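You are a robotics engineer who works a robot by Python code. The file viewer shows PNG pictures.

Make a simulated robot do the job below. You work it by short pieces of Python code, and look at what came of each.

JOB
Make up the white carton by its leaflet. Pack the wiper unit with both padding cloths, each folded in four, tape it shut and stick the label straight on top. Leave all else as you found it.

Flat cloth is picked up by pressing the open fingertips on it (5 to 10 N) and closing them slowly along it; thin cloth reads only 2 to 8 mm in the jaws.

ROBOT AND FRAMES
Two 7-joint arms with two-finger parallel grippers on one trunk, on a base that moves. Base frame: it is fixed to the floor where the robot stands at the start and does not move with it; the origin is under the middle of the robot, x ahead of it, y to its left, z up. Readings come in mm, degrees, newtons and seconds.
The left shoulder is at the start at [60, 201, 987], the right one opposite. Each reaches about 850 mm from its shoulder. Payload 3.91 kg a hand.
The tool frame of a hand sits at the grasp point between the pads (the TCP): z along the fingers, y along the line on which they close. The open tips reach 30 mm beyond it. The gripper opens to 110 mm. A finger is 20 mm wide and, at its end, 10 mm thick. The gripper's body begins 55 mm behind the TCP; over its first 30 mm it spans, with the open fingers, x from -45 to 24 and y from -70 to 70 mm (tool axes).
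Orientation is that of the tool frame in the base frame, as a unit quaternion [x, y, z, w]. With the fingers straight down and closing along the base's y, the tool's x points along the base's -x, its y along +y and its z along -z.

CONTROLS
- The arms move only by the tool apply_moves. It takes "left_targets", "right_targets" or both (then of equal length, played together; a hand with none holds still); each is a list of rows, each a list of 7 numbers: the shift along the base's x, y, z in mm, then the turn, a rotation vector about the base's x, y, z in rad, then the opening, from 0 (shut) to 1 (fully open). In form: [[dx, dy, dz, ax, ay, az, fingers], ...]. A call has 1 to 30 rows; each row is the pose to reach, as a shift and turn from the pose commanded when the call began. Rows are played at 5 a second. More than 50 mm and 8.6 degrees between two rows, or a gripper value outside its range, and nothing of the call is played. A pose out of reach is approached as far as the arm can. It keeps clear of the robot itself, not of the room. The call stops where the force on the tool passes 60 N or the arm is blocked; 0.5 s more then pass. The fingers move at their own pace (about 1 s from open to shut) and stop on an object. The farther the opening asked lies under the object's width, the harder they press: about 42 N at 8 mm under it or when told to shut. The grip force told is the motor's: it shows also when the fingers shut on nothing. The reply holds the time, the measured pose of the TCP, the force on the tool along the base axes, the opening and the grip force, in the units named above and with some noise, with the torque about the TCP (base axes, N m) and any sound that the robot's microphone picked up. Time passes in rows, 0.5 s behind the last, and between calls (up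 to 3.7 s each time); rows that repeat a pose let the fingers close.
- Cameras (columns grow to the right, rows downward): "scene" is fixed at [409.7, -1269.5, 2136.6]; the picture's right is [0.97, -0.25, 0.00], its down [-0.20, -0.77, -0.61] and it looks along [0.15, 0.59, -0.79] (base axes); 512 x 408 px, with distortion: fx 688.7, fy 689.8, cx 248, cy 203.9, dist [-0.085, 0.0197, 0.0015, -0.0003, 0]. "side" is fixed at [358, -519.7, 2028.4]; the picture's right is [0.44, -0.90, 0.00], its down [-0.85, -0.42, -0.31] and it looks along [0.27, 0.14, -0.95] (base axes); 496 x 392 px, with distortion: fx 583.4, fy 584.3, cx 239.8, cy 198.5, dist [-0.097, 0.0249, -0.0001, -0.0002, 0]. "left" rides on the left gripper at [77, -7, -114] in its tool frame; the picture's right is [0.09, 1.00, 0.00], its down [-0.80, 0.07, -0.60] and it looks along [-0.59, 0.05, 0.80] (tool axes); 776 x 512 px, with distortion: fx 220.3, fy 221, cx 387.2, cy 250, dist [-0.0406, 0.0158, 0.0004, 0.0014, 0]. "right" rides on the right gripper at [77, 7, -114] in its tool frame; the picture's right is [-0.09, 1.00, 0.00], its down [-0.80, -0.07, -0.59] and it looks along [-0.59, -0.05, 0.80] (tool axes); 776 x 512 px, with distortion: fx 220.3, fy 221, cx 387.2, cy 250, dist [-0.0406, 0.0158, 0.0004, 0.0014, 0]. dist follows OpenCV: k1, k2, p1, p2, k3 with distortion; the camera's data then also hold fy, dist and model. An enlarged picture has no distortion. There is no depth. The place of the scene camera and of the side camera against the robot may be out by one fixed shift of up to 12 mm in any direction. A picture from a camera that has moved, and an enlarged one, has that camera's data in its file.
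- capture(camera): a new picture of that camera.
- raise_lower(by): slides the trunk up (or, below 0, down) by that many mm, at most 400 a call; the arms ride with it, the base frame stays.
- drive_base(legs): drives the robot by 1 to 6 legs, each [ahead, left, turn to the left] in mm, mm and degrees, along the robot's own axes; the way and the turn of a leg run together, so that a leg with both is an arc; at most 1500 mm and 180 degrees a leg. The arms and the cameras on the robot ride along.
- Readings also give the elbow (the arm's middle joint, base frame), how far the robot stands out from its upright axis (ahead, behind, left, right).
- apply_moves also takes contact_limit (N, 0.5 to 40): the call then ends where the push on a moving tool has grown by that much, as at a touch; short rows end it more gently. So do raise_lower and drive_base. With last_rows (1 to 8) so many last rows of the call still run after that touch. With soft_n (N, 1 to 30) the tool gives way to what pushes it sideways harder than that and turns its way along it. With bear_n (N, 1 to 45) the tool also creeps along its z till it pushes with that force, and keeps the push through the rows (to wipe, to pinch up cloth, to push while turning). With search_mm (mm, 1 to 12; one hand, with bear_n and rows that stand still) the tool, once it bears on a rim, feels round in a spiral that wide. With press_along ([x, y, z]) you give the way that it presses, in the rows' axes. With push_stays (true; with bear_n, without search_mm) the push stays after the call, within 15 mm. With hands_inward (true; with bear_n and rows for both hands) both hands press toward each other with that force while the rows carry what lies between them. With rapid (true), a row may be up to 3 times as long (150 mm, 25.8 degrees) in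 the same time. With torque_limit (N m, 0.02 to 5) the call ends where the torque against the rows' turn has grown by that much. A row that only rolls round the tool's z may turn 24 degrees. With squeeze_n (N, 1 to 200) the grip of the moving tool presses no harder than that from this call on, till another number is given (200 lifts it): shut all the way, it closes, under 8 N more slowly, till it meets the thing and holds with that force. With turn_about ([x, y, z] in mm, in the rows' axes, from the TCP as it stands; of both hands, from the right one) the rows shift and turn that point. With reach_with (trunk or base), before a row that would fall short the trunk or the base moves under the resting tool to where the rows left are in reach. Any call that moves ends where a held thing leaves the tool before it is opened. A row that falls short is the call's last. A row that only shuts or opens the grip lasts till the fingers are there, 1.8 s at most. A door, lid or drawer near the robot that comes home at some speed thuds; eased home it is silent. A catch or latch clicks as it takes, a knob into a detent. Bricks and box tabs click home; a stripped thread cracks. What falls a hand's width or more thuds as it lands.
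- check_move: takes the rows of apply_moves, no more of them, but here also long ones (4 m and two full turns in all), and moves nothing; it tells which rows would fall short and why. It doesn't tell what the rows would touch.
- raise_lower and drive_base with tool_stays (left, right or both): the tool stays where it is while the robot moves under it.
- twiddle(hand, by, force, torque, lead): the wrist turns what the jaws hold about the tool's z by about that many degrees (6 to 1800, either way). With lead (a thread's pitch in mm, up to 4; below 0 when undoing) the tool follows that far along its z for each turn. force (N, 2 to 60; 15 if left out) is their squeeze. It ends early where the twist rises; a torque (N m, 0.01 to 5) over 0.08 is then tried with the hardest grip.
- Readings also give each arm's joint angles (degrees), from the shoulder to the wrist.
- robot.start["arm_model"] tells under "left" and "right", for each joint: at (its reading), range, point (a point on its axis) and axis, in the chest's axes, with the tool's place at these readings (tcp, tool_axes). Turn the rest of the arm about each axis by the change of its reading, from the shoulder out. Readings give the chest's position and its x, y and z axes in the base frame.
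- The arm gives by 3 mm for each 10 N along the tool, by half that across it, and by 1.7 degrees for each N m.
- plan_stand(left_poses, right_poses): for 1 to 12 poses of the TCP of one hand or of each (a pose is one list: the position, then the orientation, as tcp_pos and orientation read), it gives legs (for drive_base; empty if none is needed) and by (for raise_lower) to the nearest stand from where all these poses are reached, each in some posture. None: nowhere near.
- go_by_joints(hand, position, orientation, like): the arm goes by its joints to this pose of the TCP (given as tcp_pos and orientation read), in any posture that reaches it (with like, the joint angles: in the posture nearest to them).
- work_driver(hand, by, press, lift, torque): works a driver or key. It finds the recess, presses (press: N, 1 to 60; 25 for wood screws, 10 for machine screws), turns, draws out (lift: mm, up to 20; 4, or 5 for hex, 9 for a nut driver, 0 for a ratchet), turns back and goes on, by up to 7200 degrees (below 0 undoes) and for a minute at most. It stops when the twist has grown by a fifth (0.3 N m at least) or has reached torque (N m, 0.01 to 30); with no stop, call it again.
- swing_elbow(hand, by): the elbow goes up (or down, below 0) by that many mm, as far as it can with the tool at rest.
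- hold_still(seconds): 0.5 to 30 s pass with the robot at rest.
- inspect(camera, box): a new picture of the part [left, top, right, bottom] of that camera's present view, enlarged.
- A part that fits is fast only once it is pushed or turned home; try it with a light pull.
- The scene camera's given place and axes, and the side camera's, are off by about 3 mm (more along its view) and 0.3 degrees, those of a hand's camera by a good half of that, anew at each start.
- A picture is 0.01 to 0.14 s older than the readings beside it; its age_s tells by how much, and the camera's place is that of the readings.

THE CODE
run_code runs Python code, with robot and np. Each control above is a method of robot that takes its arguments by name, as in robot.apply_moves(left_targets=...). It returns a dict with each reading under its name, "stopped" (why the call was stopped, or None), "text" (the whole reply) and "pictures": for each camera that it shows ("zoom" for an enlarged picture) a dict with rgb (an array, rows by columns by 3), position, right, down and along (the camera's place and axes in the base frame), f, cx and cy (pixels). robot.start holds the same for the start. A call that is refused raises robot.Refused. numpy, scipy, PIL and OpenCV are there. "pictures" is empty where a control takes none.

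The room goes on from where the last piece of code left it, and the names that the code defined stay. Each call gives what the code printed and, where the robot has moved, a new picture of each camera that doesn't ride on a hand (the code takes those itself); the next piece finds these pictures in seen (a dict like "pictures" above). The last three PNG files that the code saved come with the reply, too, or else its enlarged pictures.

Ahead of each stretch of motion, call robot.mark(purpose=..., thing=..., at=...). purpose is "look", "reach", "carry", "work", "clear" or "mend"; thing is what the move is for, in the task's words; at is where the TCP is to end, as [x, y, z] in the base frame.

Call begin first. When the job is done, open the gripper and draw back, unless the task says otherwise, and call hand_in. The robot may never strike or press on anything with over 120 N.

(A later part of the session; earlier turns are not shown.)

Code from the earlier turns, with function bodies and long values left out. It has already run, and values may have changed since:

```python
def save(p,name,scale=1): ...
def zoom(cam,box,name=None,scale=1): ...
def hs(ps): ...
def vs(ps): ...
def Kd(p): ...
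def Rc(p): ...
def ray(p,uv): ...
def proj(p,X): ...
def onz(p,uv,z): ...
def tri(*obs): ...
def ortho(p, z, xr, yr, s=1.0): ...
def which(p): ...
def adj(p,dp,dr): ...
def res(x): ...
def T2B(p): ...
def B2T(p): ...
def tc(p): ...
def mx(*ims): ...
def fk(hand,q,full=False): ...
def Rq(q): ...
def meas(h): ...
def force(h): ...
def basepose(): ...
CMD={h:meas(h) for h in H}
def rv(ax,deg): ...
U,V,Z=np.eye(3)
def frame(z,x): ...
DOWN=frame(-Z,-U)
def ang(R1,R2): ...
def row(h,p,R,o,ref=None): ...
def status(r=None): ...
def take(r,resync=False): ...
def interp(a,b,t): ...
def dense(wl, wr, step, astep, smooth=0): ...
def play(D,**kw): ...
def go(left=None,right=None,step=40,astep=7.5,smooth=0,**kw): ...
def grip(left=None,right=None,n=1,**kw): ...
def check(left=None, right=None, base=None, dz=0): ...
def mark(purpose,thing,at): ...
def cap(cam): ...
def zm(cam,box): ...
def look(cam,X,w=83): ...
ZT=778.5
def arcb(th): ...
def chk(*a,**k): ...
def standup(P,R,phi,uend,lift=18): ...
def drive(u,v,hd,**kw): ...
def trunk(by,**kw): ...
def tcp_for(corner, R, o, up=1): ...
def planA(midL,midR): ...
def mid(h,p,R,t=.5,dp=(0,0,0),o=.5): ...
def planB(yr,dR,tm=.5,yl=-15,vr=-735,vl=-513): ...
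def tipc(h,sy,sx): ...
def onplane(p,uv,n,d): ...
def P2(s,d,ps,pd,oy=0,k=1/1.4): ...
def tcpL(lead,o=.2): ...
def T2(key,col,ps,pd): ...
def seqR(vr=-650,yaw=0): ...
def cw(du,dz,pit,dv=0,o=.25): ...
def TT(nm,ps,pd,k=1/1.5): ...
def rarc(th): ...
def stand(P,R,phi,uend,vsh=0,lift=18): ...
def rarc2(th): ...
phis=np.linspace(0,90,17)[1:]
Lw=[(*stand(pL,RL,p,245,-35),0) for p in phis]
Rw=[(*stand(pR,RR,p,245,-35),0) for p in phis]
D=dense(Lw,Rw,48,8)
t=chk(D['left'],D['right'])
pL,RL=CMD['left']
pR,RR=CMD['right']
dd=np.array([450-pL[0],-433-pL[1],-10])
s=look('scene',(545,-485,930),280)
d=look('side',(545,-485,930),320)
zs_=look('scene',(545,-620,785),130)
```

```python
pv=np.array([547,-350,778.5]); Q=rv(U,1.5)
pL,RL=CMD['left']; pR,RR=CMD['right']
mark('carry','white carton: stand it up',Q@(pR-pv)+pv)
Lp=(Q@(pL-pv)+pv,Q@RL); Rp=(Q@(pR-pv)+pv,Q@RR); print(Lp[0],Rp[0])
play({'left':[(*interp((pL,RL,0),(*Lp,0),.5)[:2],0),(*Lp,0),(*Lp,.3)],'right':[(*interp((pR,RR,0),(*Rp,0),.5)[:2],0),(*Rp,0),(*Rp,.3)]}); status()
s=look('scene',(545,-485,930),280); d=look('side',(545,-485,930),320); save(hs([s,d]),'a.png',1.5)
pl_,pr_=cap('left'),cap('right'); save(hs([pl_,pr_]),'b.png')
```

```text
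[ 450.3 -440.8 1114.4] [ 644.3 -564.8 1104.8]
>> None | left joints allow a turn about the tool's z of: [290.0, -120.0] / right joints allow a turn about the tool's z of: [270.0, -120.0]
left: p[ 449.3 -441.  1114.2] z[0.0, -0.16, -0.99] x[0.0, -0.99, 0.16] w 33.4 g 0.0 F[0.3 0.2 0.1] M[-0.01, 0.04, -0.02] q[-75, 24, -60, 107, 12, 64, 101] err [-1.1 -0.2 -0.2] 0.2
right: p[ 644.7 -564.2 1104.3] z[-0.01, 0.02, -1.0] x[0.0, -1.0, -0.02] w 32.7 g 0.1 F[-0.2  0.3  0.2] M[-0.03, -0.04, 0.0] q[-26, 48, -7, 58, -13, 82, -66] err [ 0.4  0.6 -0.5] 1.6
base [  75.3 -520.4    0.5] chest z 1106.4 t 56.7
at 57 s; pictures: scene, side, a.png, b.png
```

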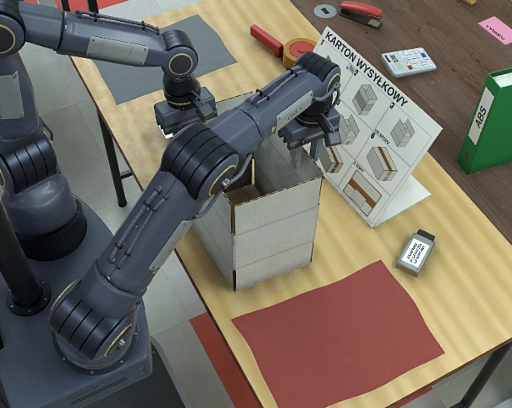

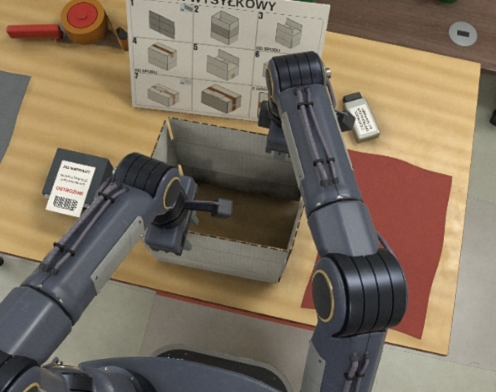

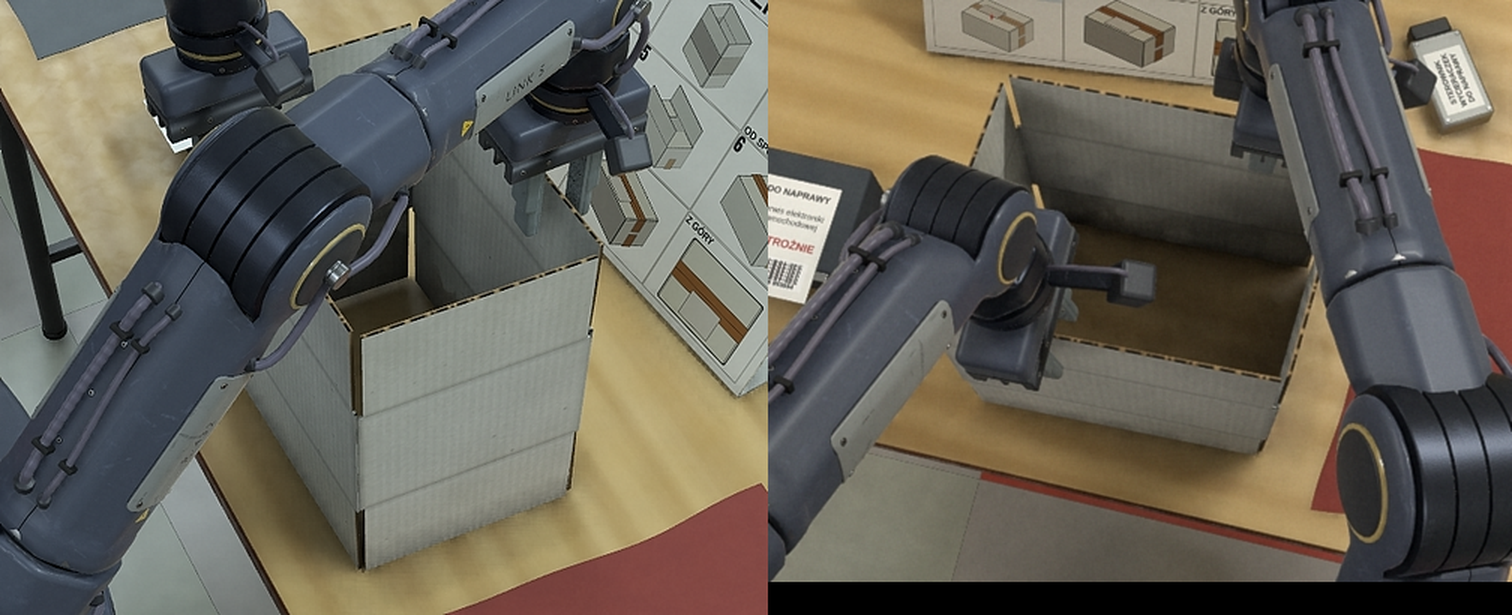

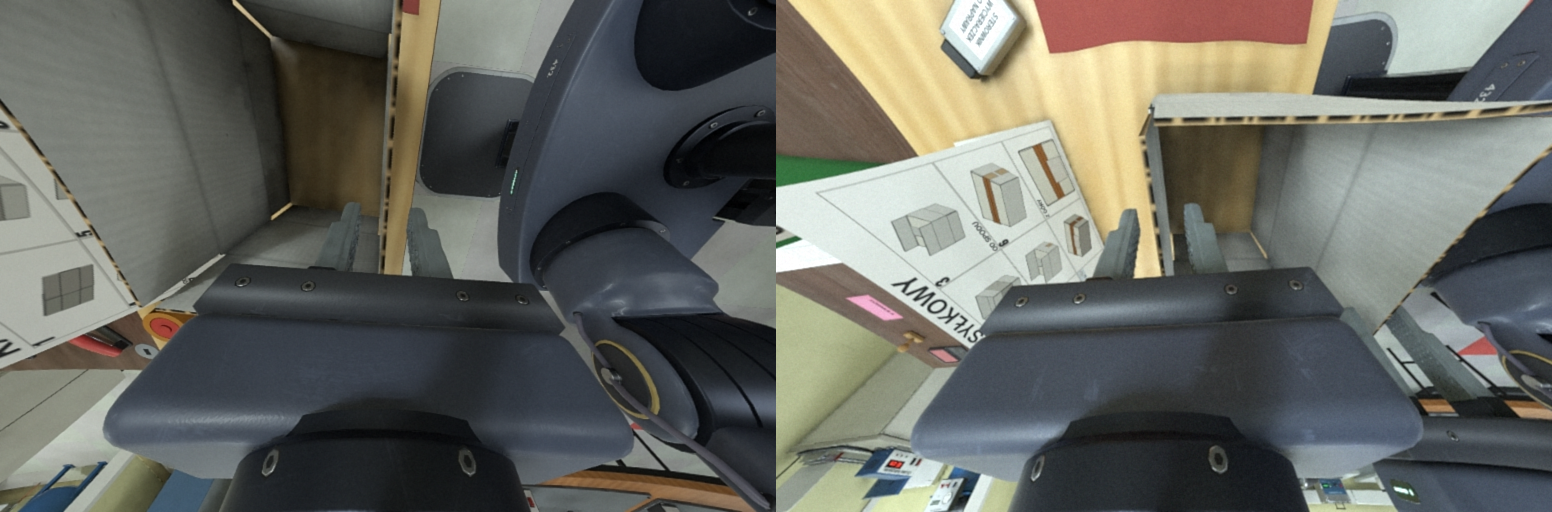

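```python
ZF=1101.3
q1=TT('d top R',(351,334),(1280,380)); q2=TT('c top near',(361,336),(1289,374))
q3=onz(s,np.array((602,243))/1.5,ZF); q4=onz(d,(1010/1.5-512,76/1.5),ZF); q5=onz(d,(1230/1.5-512,115/1.5),ZF); q6=onz(d,(1060/1.5-512,336/1.5),ZF)
print('b top R',q3,'b top L',q4,'b mid',q5,'d mid',q6)
print('c top far',onz(s,np.array((597,257))/1.5,1097.5),'a top far',onz(d,(1004/1.5-512,83/1.5),1097.5),'a mid',onz(d,(968/1.5-512,160/1.5),1097.5))
print('bottoms',onz(s,np.array((359,571))/1.5,ZT),onz(s,np.array((570,490))/1.5,ZT),onz(d,(978/1.5-512,397/1.5),ZT))
print('hinge corners',onz(s,np.array((357,414))/1.5,1004),onz(s,np.array((592,332))/1.5,1004))
```

```text
d top R [ 453.9 -612.3 1098.8] [0.0, 0.0]
c top near [ 459.2 -617.6 1099.7] [0.2, 0.2]
b top R [ 650.1 -624.1 1101.3] b top L [ 640.2 -363.  1101.3] b mid [ 646.1 -534.3 1101.3] d mid [ 449.5 -451.6 1101.3]
c top far [ 642.  -631.1 1097.5] a top far [ 635.2 -359.1 1097.5] a mid [ 567.5 -349.4 1097.5]
bottoms [ 453.6 -614.5  778.5] [ 649.3 -627.3  778.5] [ 449.3 -343.7  778.5]
hinge corners [ 455.7 -614.7 1004. ] [ 647.8 -629.7 1004. ]
at 57 s; pictures: none, as the robot has not moved
```

```python
def foldpose(hinge,inw,phi,r,lam,xsign,gap=0,t=3.0,half=10,ydir=None):
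    # hinge: point on the crease; inw: inward unit vector; finger leans outward by lam; tool x = xsign*(inward-ish)
    ph=np.radians(phi); la=np.radians(lam)
    dd=np.sin(ph)*inw+np.cos(ph)*Z; n=-np.cos(ph)*inw+np.sin(ph)*Z
    z=np.sin(la)*inw-np.cos(la)*Z; x=np.cos(la)*inw+np.sin(la)*Z
    tip=hinge+r*dd+n*(t+gap+half*abs(x@n))
    return tip-30*z,frame(z,xsign*x)
def shortfold(c,yaw,zh,phis,gap=0,o=.5,xl=1,xr=-1):
    e=rv(Z,yaw)@V; Lw=[];Rw=[]
    for ph in phis:
        r=np.interp(ph,[0,90,150],[82,66,60]); lam=np.interp(ph,[0,90,135,160],[35,25,15,5])
        Lw.append((*foldpose(np.array([c[0],c[1],zh])+135*e,-e,ph,r,lam,xl,gap),o))
        Rw.append((*foldpose(np.array([c[0],c[1],zh])-135*e,e,ph,r,lam,xr,gap),o))
    return Lw,Rw
BC=np.array([548,-486.]); 
L0,R0_=shortfold(BC,-2,1001.5,[0],gap=14)
pL,RL=CMD['left']; pR,RR=CMD['right']
Lw=[(pL+[0,5,35],RL,.3),(L0[0][0]+[-20,-20,50],interp((pL,RL,0),L0[0],.7)[1],.45),(L0[0][0]+[0,8,25],L0[0][1],.5),L0[0]]
Rw=[(pR+[0,-5,45],RR,.3),(R0_[0][0]+[20,10,50],interp((pR,RR,0),R0_[0],.7)[1],.45),(R0_[0][0]+[0,-8,25],R0_[0][1],.5),R0_[0]]
L1,R1=shortfold(BC,-2,1001.5,[0,20,40,60,80,100,120,135,150])
print(L0[0][0],R0_[0][0],L1[-1][0]); print(chk(Lw+L1,Rw+R1))
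```

```text
[ 554.2 -308.7 1108.1] [ 541.8 -663.3 1108.1] [ 551.5 -387.1  985.3]
every row is in reach
at 57 s; pictures: scene, side
```

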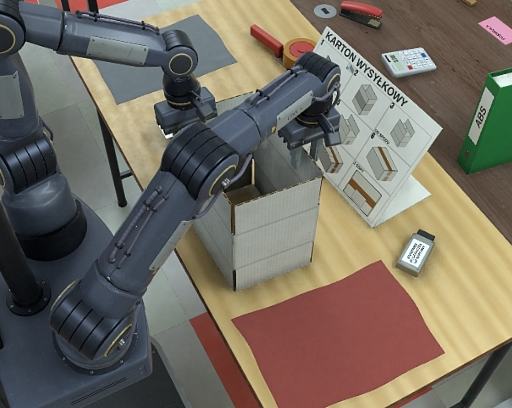

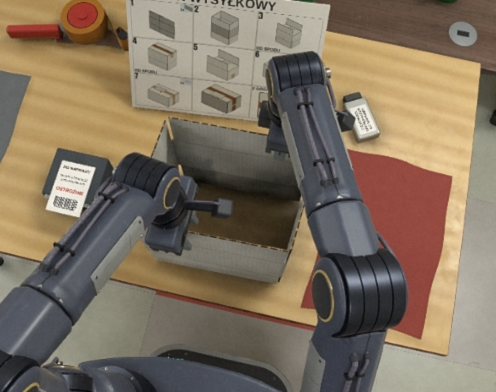

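```python
mark('reach','carton: short bottom flaps',R0_[0][0])
go(Lw,Rw,step=35,smooth=1)
L1,R1=shortfold(BC,-2,1001.5,[0,7,15,24,33,42,51,60])
mark('work','carton: fold the short bottom flaps',R1[-1][0])
play({'left':L1,'right':R1}); status()
def views(c=(545,-485,930),w=280):
    global s,d,pl_,pr_
    s=look('scene',c,w); d=look('side',c,w*1.14); save(hs([s,d]),'a.png',1.5)
    pl_,pr_=cap('left'),cap('right'); save(hs([pl_,pr_]),'b.png')
views()
```

```text
>> None | left joints allow a turn about the tool's z of: [250.0, -130.0] / right joints allow a turn about the tool's z of: [300.0, -140.0]
>> None | left joints allow a turn about the tool's z of: [310.0, -120.0] / right joints allow a turn about the tool's z of: [290.0, -150.0]
left: p[ 550.4 -392.1 1074.3] z[-0.03, -0.48, -0.88] x[-0.03, -0.88, 0.48] w 54.5 g 0.8 F[-0.1 13.8 21.7] M[-0.2, 0.77, -0.57] q[-38, 36, -50, 92, 37, 70, 66] err [-0.7  4.8  7.9] 1.0
right: p[ 545.8 -581.6 1072.1] z[0.0, 0.45, -0.89] x[-0.04, -0.89, -0.45] w 53.8 g 0.1 F[  0.2 -14.7  14.8] M[-0.25, 0.3, 0.03] q[-12, 28, 0, 96, 8, 55, -79] err [ 0.9 -6.6  5.7] 1.6
base [  75.2 -520.4    0.5] chest z 1106.3 t 60.9
at 61 s; pictures: scene, side, a.png, b.png
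```

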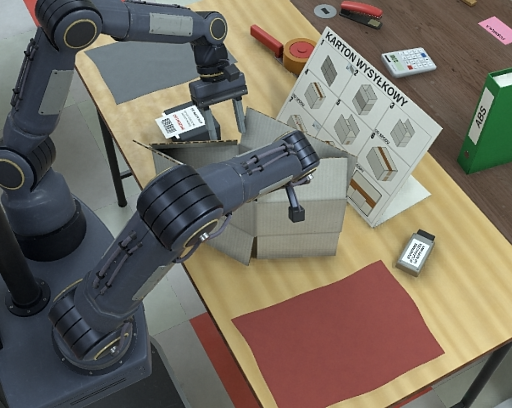

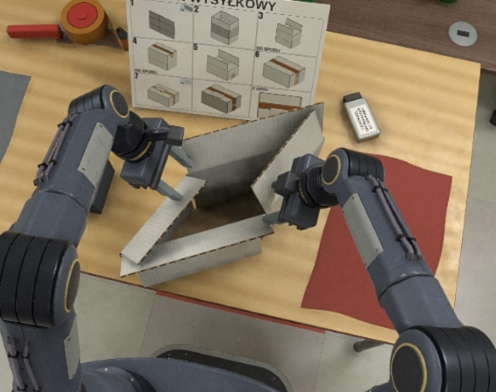

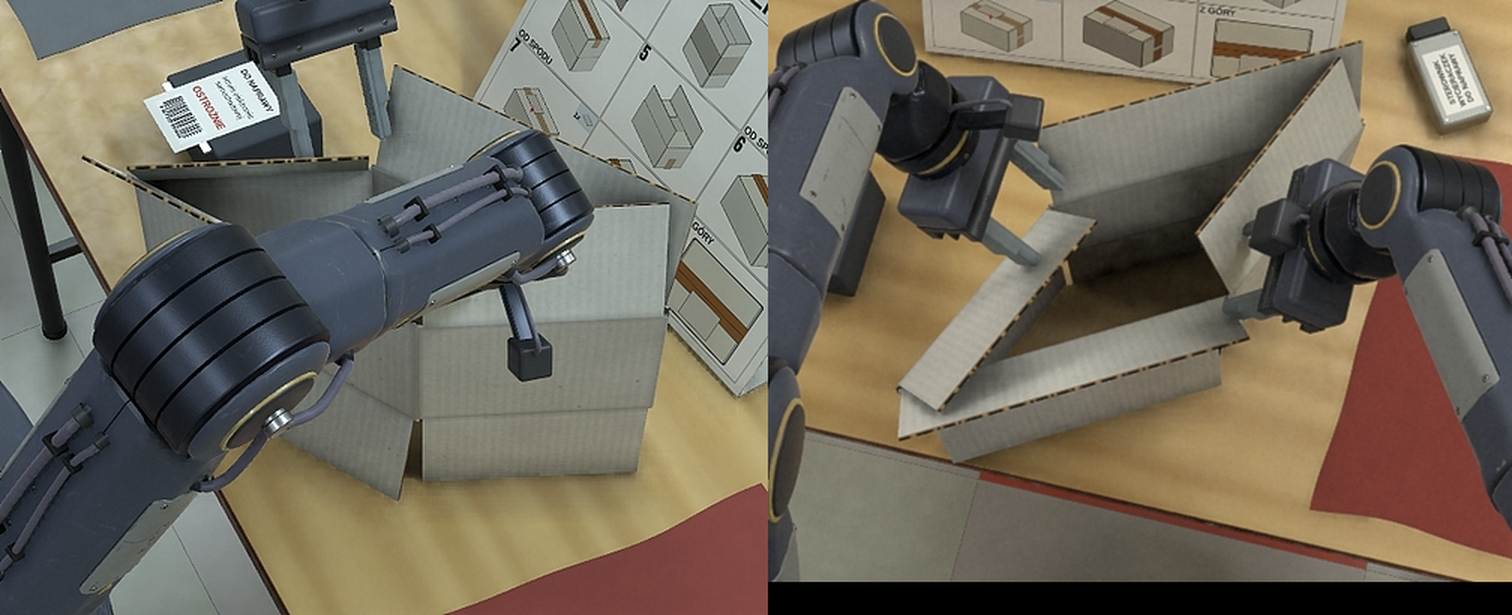

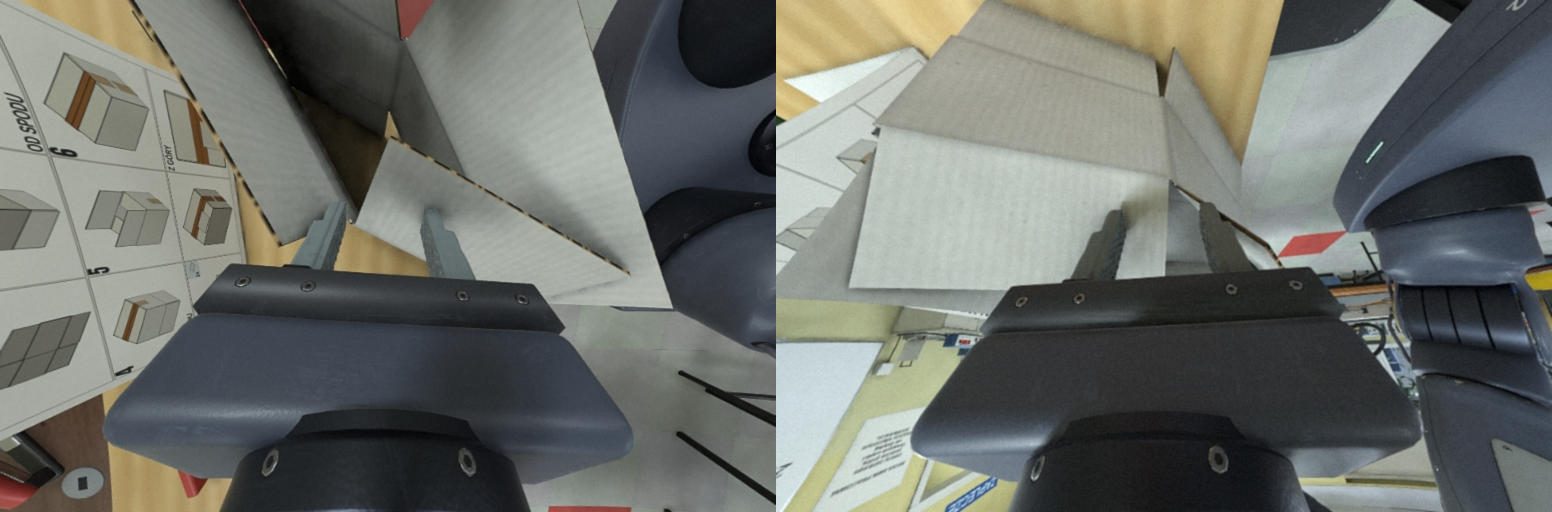

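```python
L1,R1=shortfold(BC,-2,1001.5,[52,44,35,25,14,5],gap=0)
L2,R2=shortfold(BC,-2,1001.5,[0],gap=14)
mark('mend','white carton',R2[0][0]+[0,-10,45])
play({'left':L1+L2+[(L2[0][0]+[0,8,22],L2[0][1],.5),(L2[0][0]+[0,12,45],L2[0][1],.5)],'right':R1+R2+[(R2[0][0]+[0,-8,22],R2[0][1],.5),(R2[0][0]+[0,-12,45],R2[0][1],.5)]}); status()
views()
```

```text
>> None | left joints allow a turn about the tool's z of: [250.0, -130.0] / right joints allow a turn about the tool's z of: [300.0, -90.0]
left: p[ 553.  -296.6 1153. ] z[-0.02, -0.57, -0.82] x[-0.03, -0.82, 0.57] w 54.3 g 0.1 F[ 0.6 -0.  -0.1] M[0.03, 0.07, -0.08] q[-28, 28, -52, 81, 35, 88, 62] err [-1.2  0.1 -0.1] 0.2
right: p[ 541.6 -675.1 1152.9] z[0.01, 0.55, -0.83] x[-0.03, -0.83, -0.55] w 54.7 g 0.1 F[0.4 0.1 0. ] M[-0.0, 0.04, 0.05] q[0, 18, 1, 90, 14, 72, -91] err [-0.2  0.2 -0.2] 1.7
base [  75.3 -520.4    0.5] chest z 1106.7 t 63.4
at 63 s; pictures: scene, side, a.png, b.png
```

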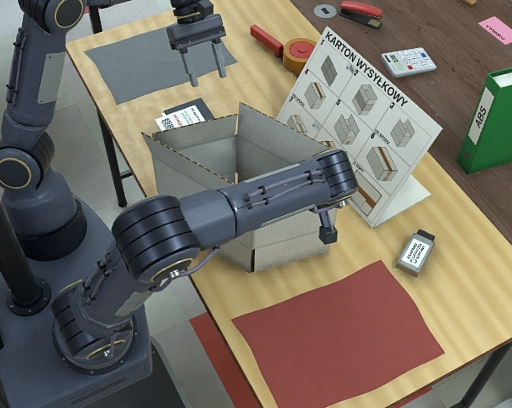

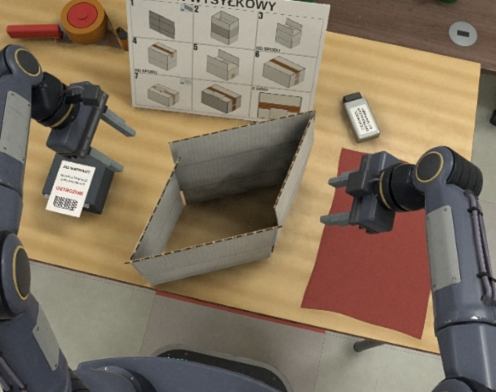

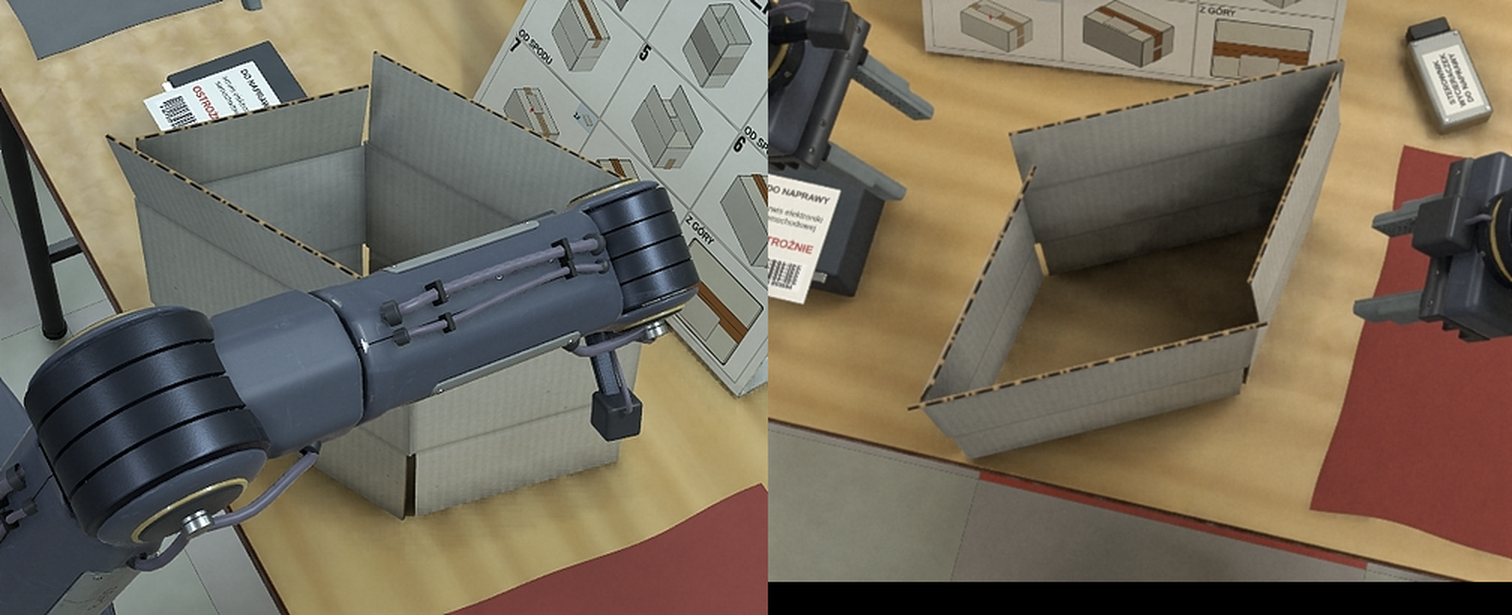

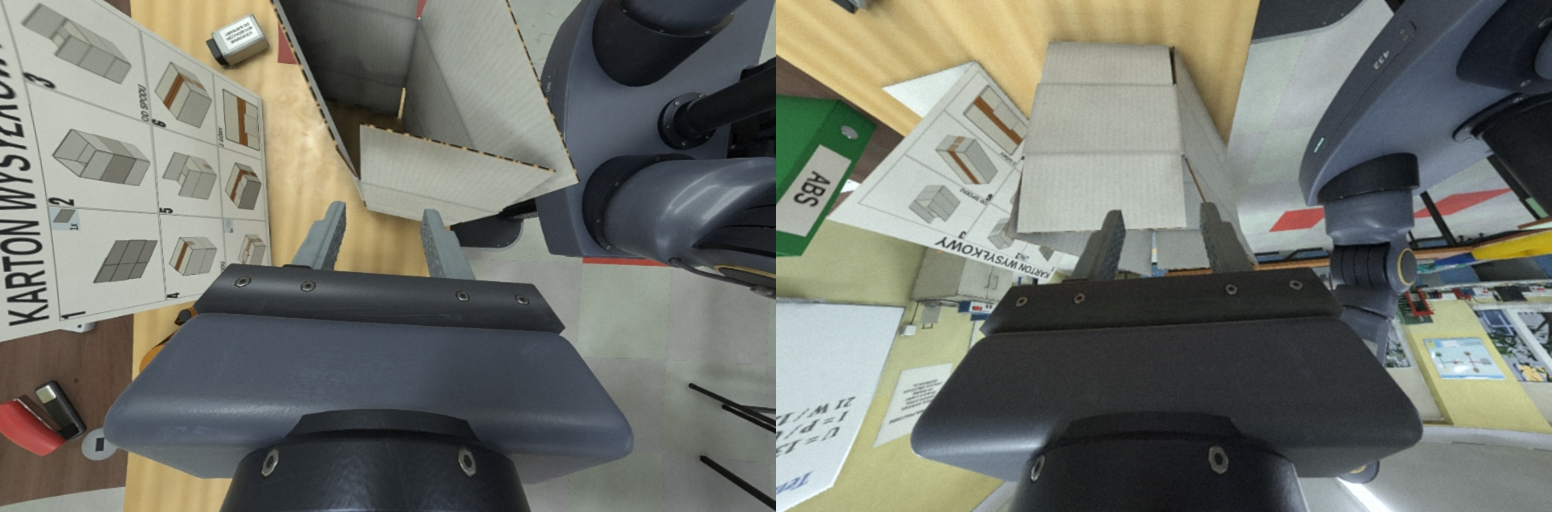

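```python
aF=TT('a far',(369,86),(1034,168)); aN=TT('a near',(137,139),(924,402)); dL=TT('d left',(108,135),(908,408)); bL=TT('b left',(374,52),(1009,134))
cF,r=tri((d,(1338/1.5-512,73/1.5)),(pr_,(1018-776,232))); print('c far',cF,r)
cN,r=tri((d,(1253/1.5-512,283/1.5)),(pr_,(1189-776,231))); print('c near',cN,r)
print('c near',onz(d,(1253/1.5-512,283/1.5),1096),'c far',onz(d,(1338/1.5-512,73/1.5),1096),'d right',onz(d,(1267/1.5-512,324/1.5),1100),'b right',onz(d,(1341/1.5-512,61/1.5),1100))
print('a from left cam',onz(pl_,(360,125),1096),onz(pl_,(557,171),1096))
print('bottom',onz(d,(972/1.5-512,459/1.5),ZT),onz(d,(1240/1.5-512,393/1.5),ZT),onz(s,(405/1.5,518/1.5),ZT),onz(s,(615/1.5,463/1.5),ZT+4),onz(s,(415/1.5,516/1.5),ZT+4))
print('hinges',onz(s,(411/1.5,455/1.5),874),onz(s,(364/1.5,144/1.5),1003),onz(s,(135/1.5,198/1.5),1005))
```

```text
a far [ 575.4 -399.8 1094.1] [1.5, 1.5]
a near [ 388.6 -370.3 1096.8] [6.4, 6.4]
d left [ 375.5 -360.8 1101.2] [0.7, 0.7]
b left [ 593.3 -376.  1102.8] [0.2, 0.2]
c far [ 700.3 -608.8 1100.2] [0.6, 0.6]
c near [ 519.4 -579.4 1104.8] [0.7, 0.7]
c near [ 521.4 -579.5 1096. ] c far [ 701.8 -608.7 1096. ] d right [ 492.1 -595.7 1100. ] b right [ 710.3 -608.9 1100. ]
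a from left cam [ 578.7 -398.  1096. ] [ 394.9 -369.  1096. ]
bottom [ 391.  -355.2  778.5] [ 509.5 -588.2  778.5] [ 511.4 -586.7  778.5] [ 696.1 -623.7  782.5] [ 518.6 -591.1  782.5]
hinges [ 515.3 -588.7  874. ] [ 583.5 -375.7 1003. ] [ 393.4 -344.9 1005. ]
at 63 s; pictures: none, as the robot has not moved
```

```python
C0=np.array([548.5,-482.5,0]); 
def acpose(ps,pl_a,z,c=C0,inw=0,o=0):
    n=rv(Z,ps)@V; e=rv(Z,pl_a)@V; R=rv(Z,ps)@DOWN
    off=135*e+(1.8-inw)*n
    return (c+off+z*Z,R,o),(c-off+z*Z,R,o)
Lg,Rg=acpose(-9.2,26.6,1092,inw=5,o=.55)
Lw=[(Lg[0]+[25,30,75],interp((*CMD['left'],0),Lg,.6)[1],.55),(Lg[0]+[0,0,52],Lg[1],.55),Lg]
Rw=[(Rg[0]+[-25,-30,75],interp((*CMD['right'],0),Rg,.6)[1],.55),(Rg[0]+[0,0,52],Rg[1],.55),Rg]
seq=[acpose(-9.2+38.2*t,26.6-55.6*t,1100) for t in(0,.25,.5,.75,1)]+[acpose(0,0,1100)]
print(Lg[0],Rg[0]); print(chk(Lw+[x[0] for x in seq],Rw+[x[1] for x in seq]))
```

```text
[ 487.5 -364.9 1092. ] [ 609.5 -600.1 1092. ]
every row is in reach
at 63 s; pictures: scene, side
```

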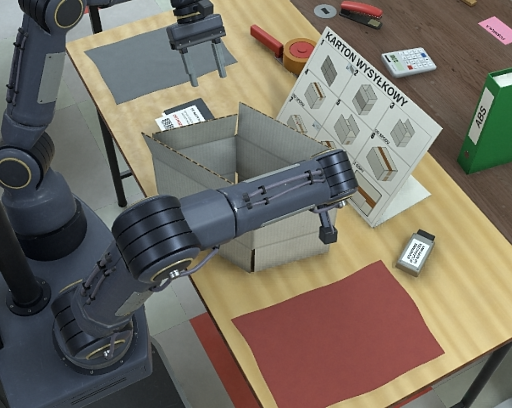

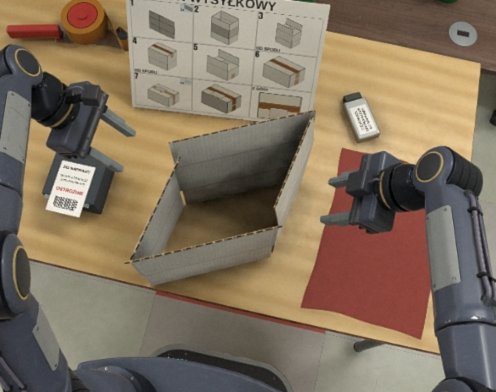

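```python
mark('mend','carton: pinch the short flaps',Rg[0])
go(Lw,Rw,step=35,smooth=1)
Lc,Rc2=acpose(-9.2,26.6,1092,inw=0,o=0)
play({'left':[(Lc[0],Lc[1],.3),Lc,Lc],'right':[(Rc2[0],Rc2[1],.3),Rc2,Rc2]},squeeze_n=40); status()
views()
```

```text
>> None | left joints allow a turn about the tool's z of: [190.0, -230.0] / right joints allow a turn about the tool's z of: [180.0, -220.0]
>> None | left joints allow a turn about the tool's z of: [190.0, -230.0] / right joints allow a turn about the tool's z of: [180.0, -220.0]
left: p[ 487.1 -358.2 1091.6] z[0.01, 0.01, -1.0] x[-0.99, 0.16, -0.0] w 2.5 g 41.6 F[-1.5  2.6  0.2] M[0.27, -0.24, -0.06] q[-48, 20, -38, 104, -9, 64, 6] err [-1.3  1.8 -0.4] 0.7
right: p[ 609.6 -606.9 1092. ] z[-0.02, 0.0, -1.0] x[-0.99, 0.16, 0.02] w 2.8 g 42.4 F[ 0.9 -2.   0.9] M[-0.34, 0.04, 0.07] q[-32, 41, -21, 72, -5, 75, 26] err [ 1.  -1.9  0. ] 1.4
base [  75.3 -520.4    0.5] chest z 1106.9 t 68.6
at 69 s; pictures: scene, side, a.png, b.png
```

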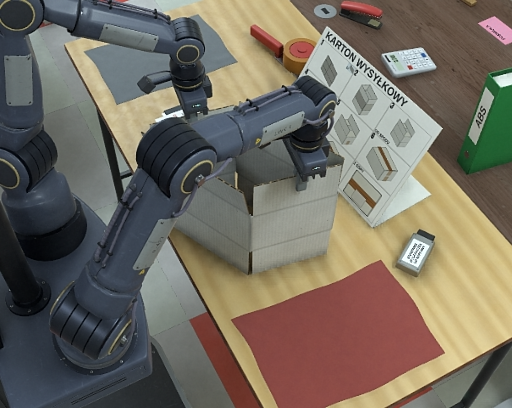

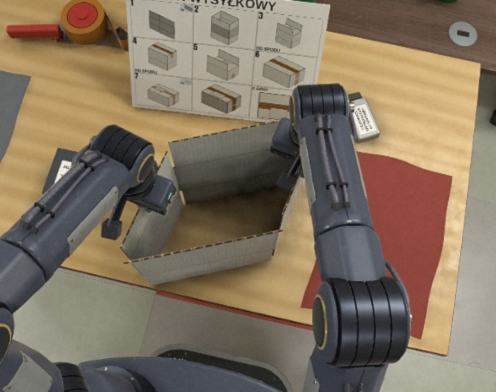

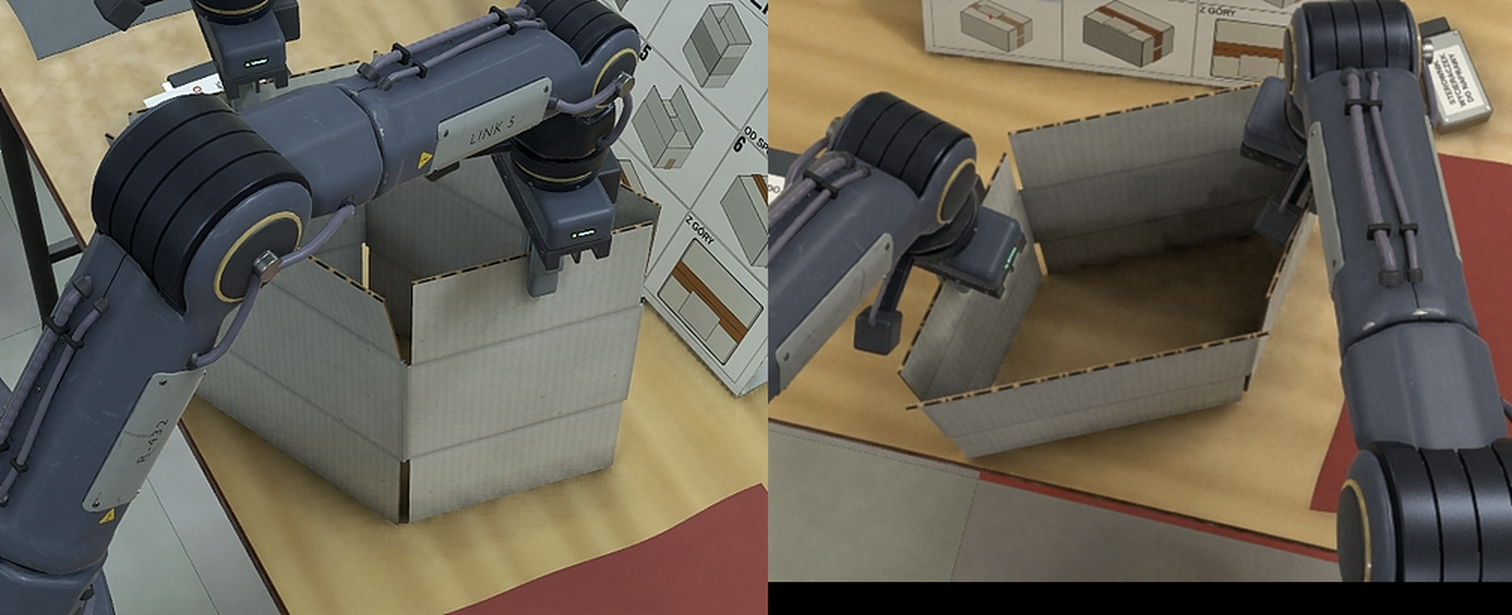

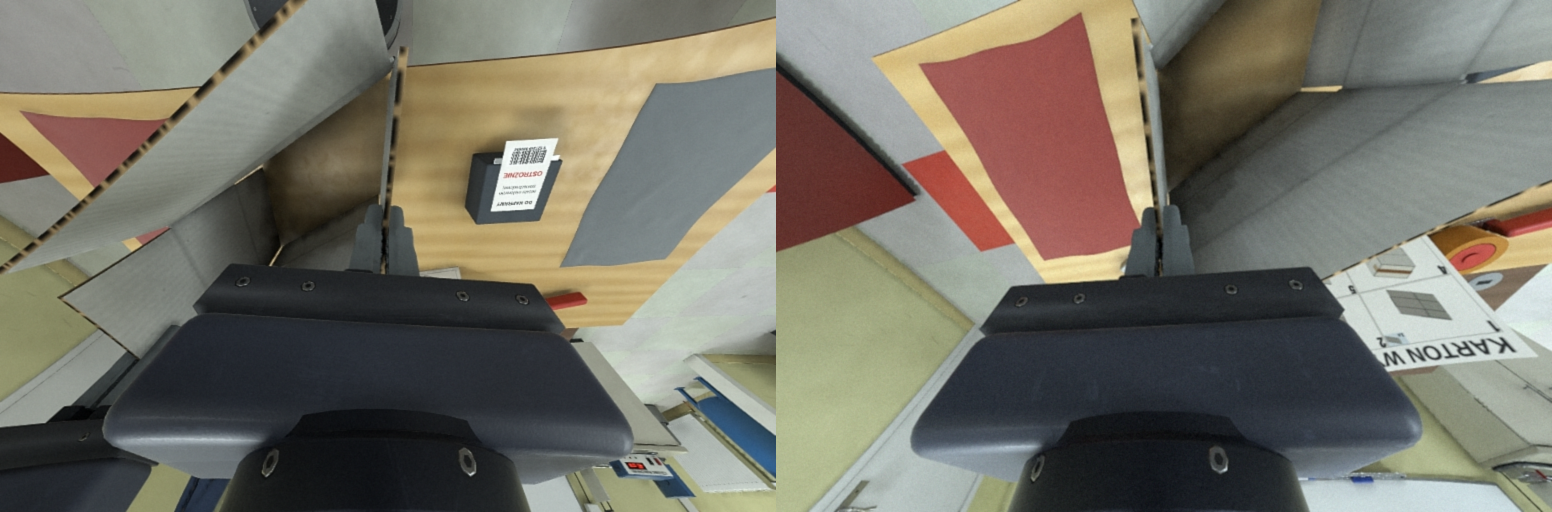

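```python
mark('mend','carton: bend the creases past square',acpose(0,0,1100)[1][0])
seq=[acpose(-9.2+38.2*t,26.6-55.6*t,1092+8*min(1,t*6),inw=-1.5) for t in np.linspace(0,1,13)[1:]]
seq+=[seq[-1]]*2
play({'left':[x[0] for x in seq],'right':[x[1] for x in seq]}); status()
s=look('scene',(545,-485,930),280); d=look('side',(545,-485,930),320); save(hs([s,d]),'c.png',1.2)
seq=[acpose(29*t,-29*t,1100,inw=-1.5) for t in np.linspace(1,0,8)[1:]]; seq+=[seq[-1]]*3
play({'left':[x[0] for x in seq],'right':[x[1] for x in seq]}); status()
views()
```

```text
>> None | left joints allow a turn about the tool's z of: [230.0, -170.0] / right joints allow a turn about the tool's z of: [220.0, -190.0]
left: p[ 608.5 -363.9 1098.7] z[-0.0, 0.0, -1.0] x[-0.89, -0.45, 0.0] w 6.0 g 41.5 F[-10.8  -3.4  -1.1] M[0.12, -0.03, -1.05] q[-38, 41, -42, 75, 6, 74, 28] err [-3.9 -2.3 -1.3] 2.0
right: p[ 488.  -602.7 1100.5] z[-0.02, -0.0, -1.0] x[-0.89, -0.45, 0.02] w 6.0 g 42.0 F[10.7  3.7 -0.4] M[-0.07, -0.03, -1.06] q[-37, 23, -14, 99, -14, 68, 4] err [3.3 0.7 0.5] 2.5
base [  75.3 -520.4    0.5] chest z 1106.2 t 71.6
>> None | left joints allow a turn about the tool's z of: [200.0, -220.0] / right joints allow a turn about the tool's z of: [200.0, -210.0]
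left: p[ 547.9 -344.7 1099.7] z[-0.01, 0.0, -1.0] x[-1.0, 0.0, 0.01] w 2.5 g 42.2 F[-0.  -1.9 -0.6] M[-0.13, 0.09, -0.07] q[-40, 29, -38, 90, -3, 68, 6] err [-0.6 -0.5 -0.3] 0.4
right: p[ 549.1 -620.3 1099.3] z[-0.02, 0.01, -1.0] x[-1.0, -0.0, 0.02] w 2.8 g 42.3 F[ 0.2  2.5 -0.5] M[0.05, -0.09, -0.01] q[-35, 30, -21, 88, -8, 70, 20] err [ 0.6  0.5 -0.7] 1.5
base [  75.3 -520.4    0.5] chest z 1106.7 t 73.7
at 74 s; pictures: scene, side, c.png, a.png, b.png
```

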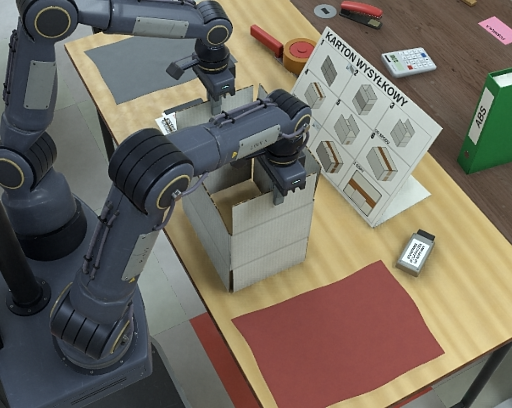

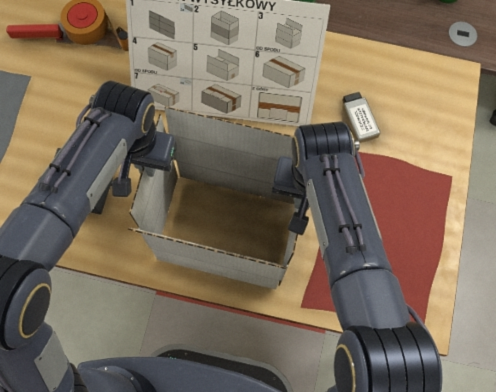

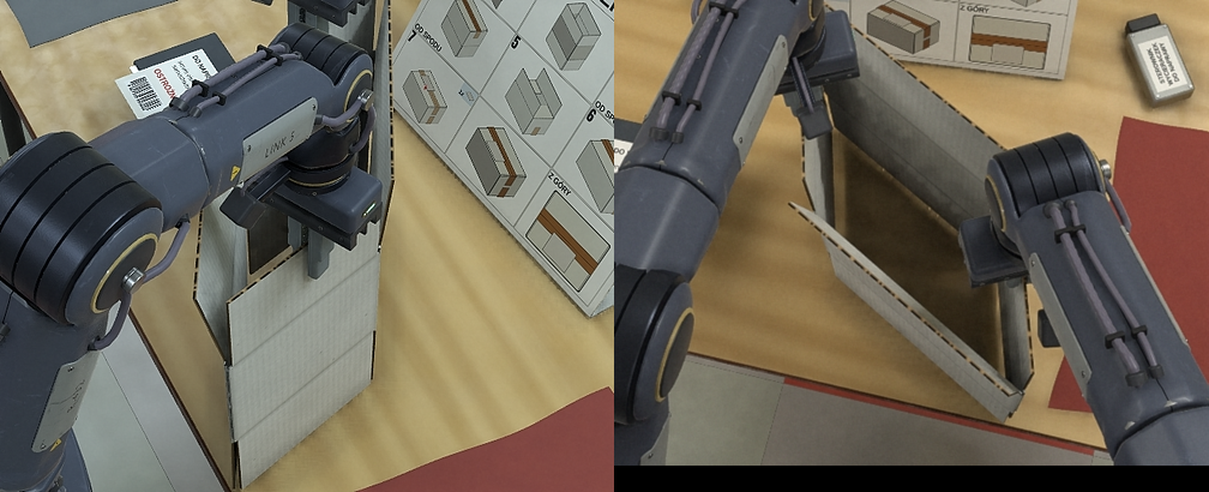

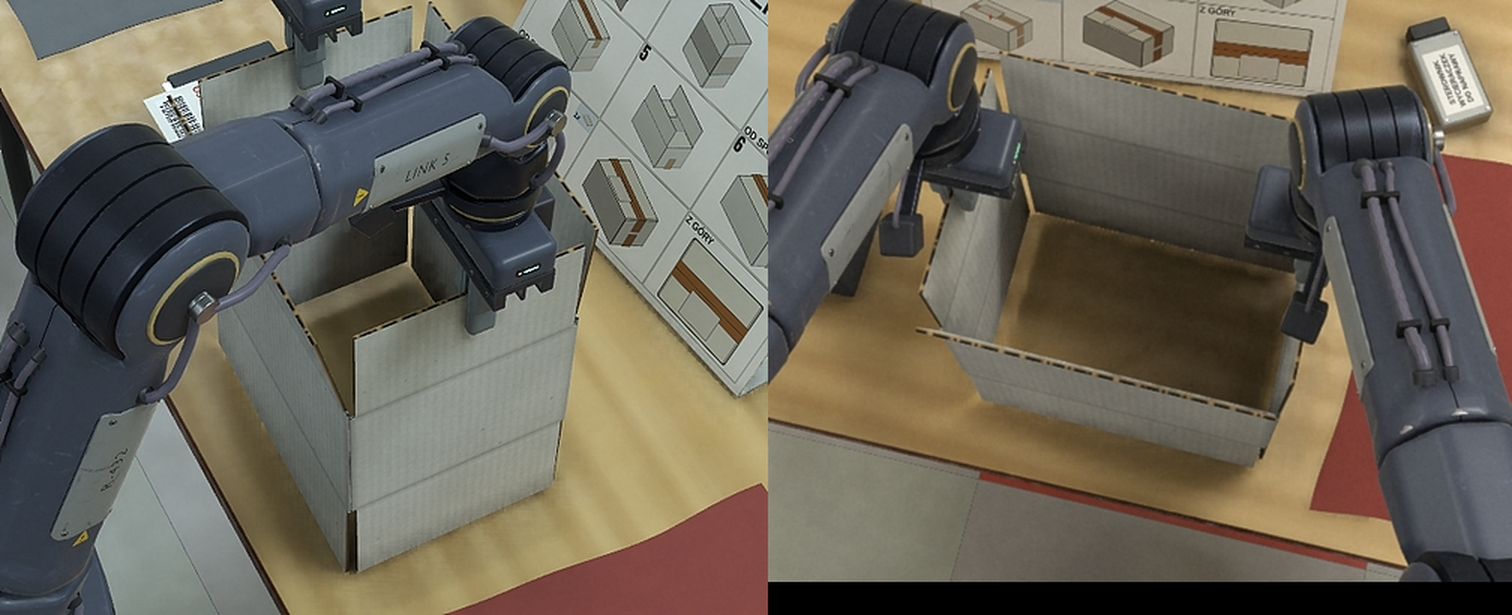

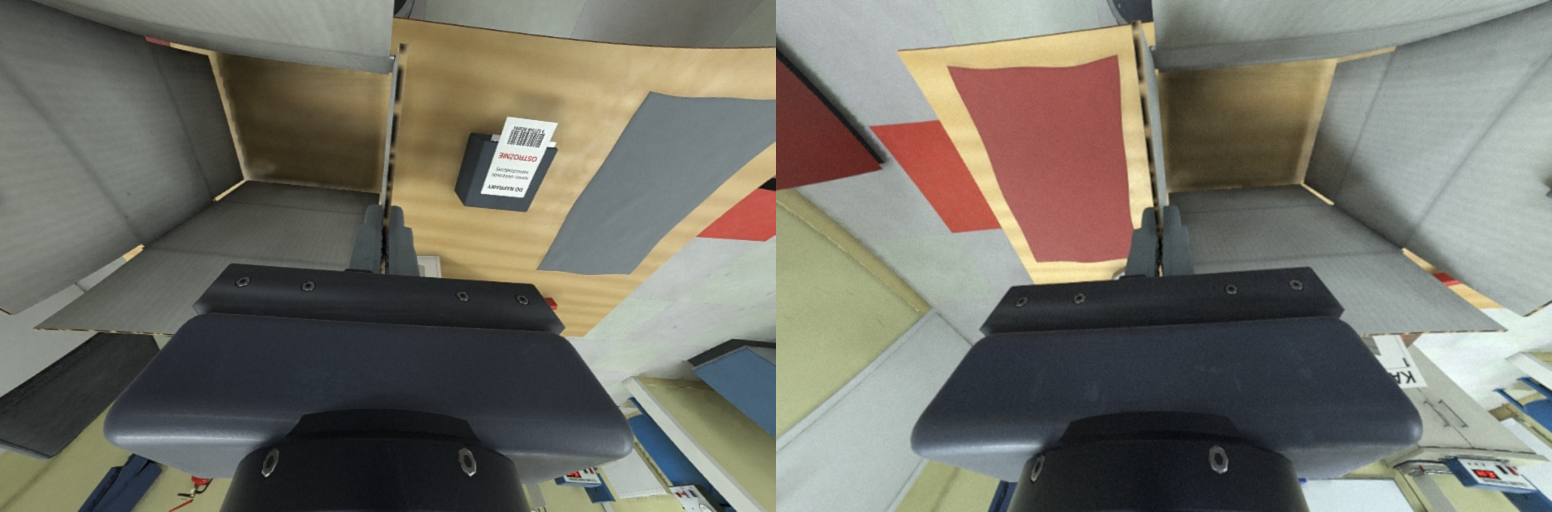

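```python
def fpose(hinge,inw,phi,r,lam,w,xdir,gap=0,t=3.0):
    # closing axis across the crease; the outer finger's tip pushes the flap
    ph=np.radians(phi); la=np.radians(lam)
    dd=np.sin(ph)*inw+np.cos(ph)*Z; n=-np.cos(ph)*inw+np.sin(ph)*Z
    z=np.sin(la)*inw-np.cos(la)*Z; yy=np.cos(la)*inw+np.sin(la)*Z
    tip=hinge+r*dd+n*(t+gap+5*abs(yy@n))
    return tip-30*z+(w/2+5)*yy,frame(z,xdir),w/110
Ls,Rs=acpose(0,0,1091.5,inw=-0.5)
hC=np.array([552.,-482.5-135,1001.5])
def cfold(ph,gap=0): return fpose(hC,V,ph,np.interp(ph,[0,100,150],[78,78,72]),np.interp(ph,[0,55,95,140],[0,20,18,0]),36,-U,gap)
seqC=[cfold(p) for p in (0,10,20,30,40,50,60,70,80,90,100,110,120,130,140,150)]
print(seqC[0][0],Rs[0]); t=chk([Ls]*17,[Rs]+seqC); print(t)
if t.startswith('every'):
    mark('work','carton: fold the right short flap',seqC[10][0])
    go([Ls],[Rs],step=4)
    play({'right':[(Rs[0],Rs[1],.2),(Rs[0]+[1,6,8],Rs[1],.33),cfold(0,3)]})
    play({'right':seqC[:11]},contact_limit=9); status()
    views()
```

```text
[ 552.  -602.5 1109.5] [ 548.5 -619.8 1091.5]
every row is in reach
>> None | left joints allow a turn about the tool's z of: [200.0, -220.0] / right joints allow a turn about the tool's z of: [200.0, -210.0]
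>> None | right joints allow a turn about the tool's z of: [200.0, -210.0]
>> stopped in row 9 (right hand): the force on the tool changed by as much as was asked; the commanded pose now lies on the row's line, as far along as the tool got | right joints allow a turn about the tool's z of: [190.0, -230.0] / stopped in row 9 (right hand): the force on the tool changed by as much as was asked; the commanded pose now lies on the row's line, as far along as the tool got
left: p[ 547.7 -343.4 1091.4] z[-0.0, 0.02, -1.0] x[-1.0, -0.01, 0.0] w 2.5 g 42.1 F[ 0.9  1.1 -0.8] M[0.12, -0.04, 0.02] q[-40, 30, -38, 91, -4, 67, 7] err [-0.8  1.8 -0.1] 1.4
right: p[ 552.4 -535.8 1073.2] z[-0.02, 0.34, -0.94] x[-1.0, -0.0, 0.02] w 36.8 g 0.0 F[-0.4 -0.6  2.8] M[-0.12, -0.0, 0.0] q[-29, 34, -12, 90, 8, 58, 15] err [0. 0. 0.] 0.0
base [  75.3 -520.3    0.5] chest z 1106.6 t 80.7
at 81 s; pictures: scene, side, a.png, b.png
```

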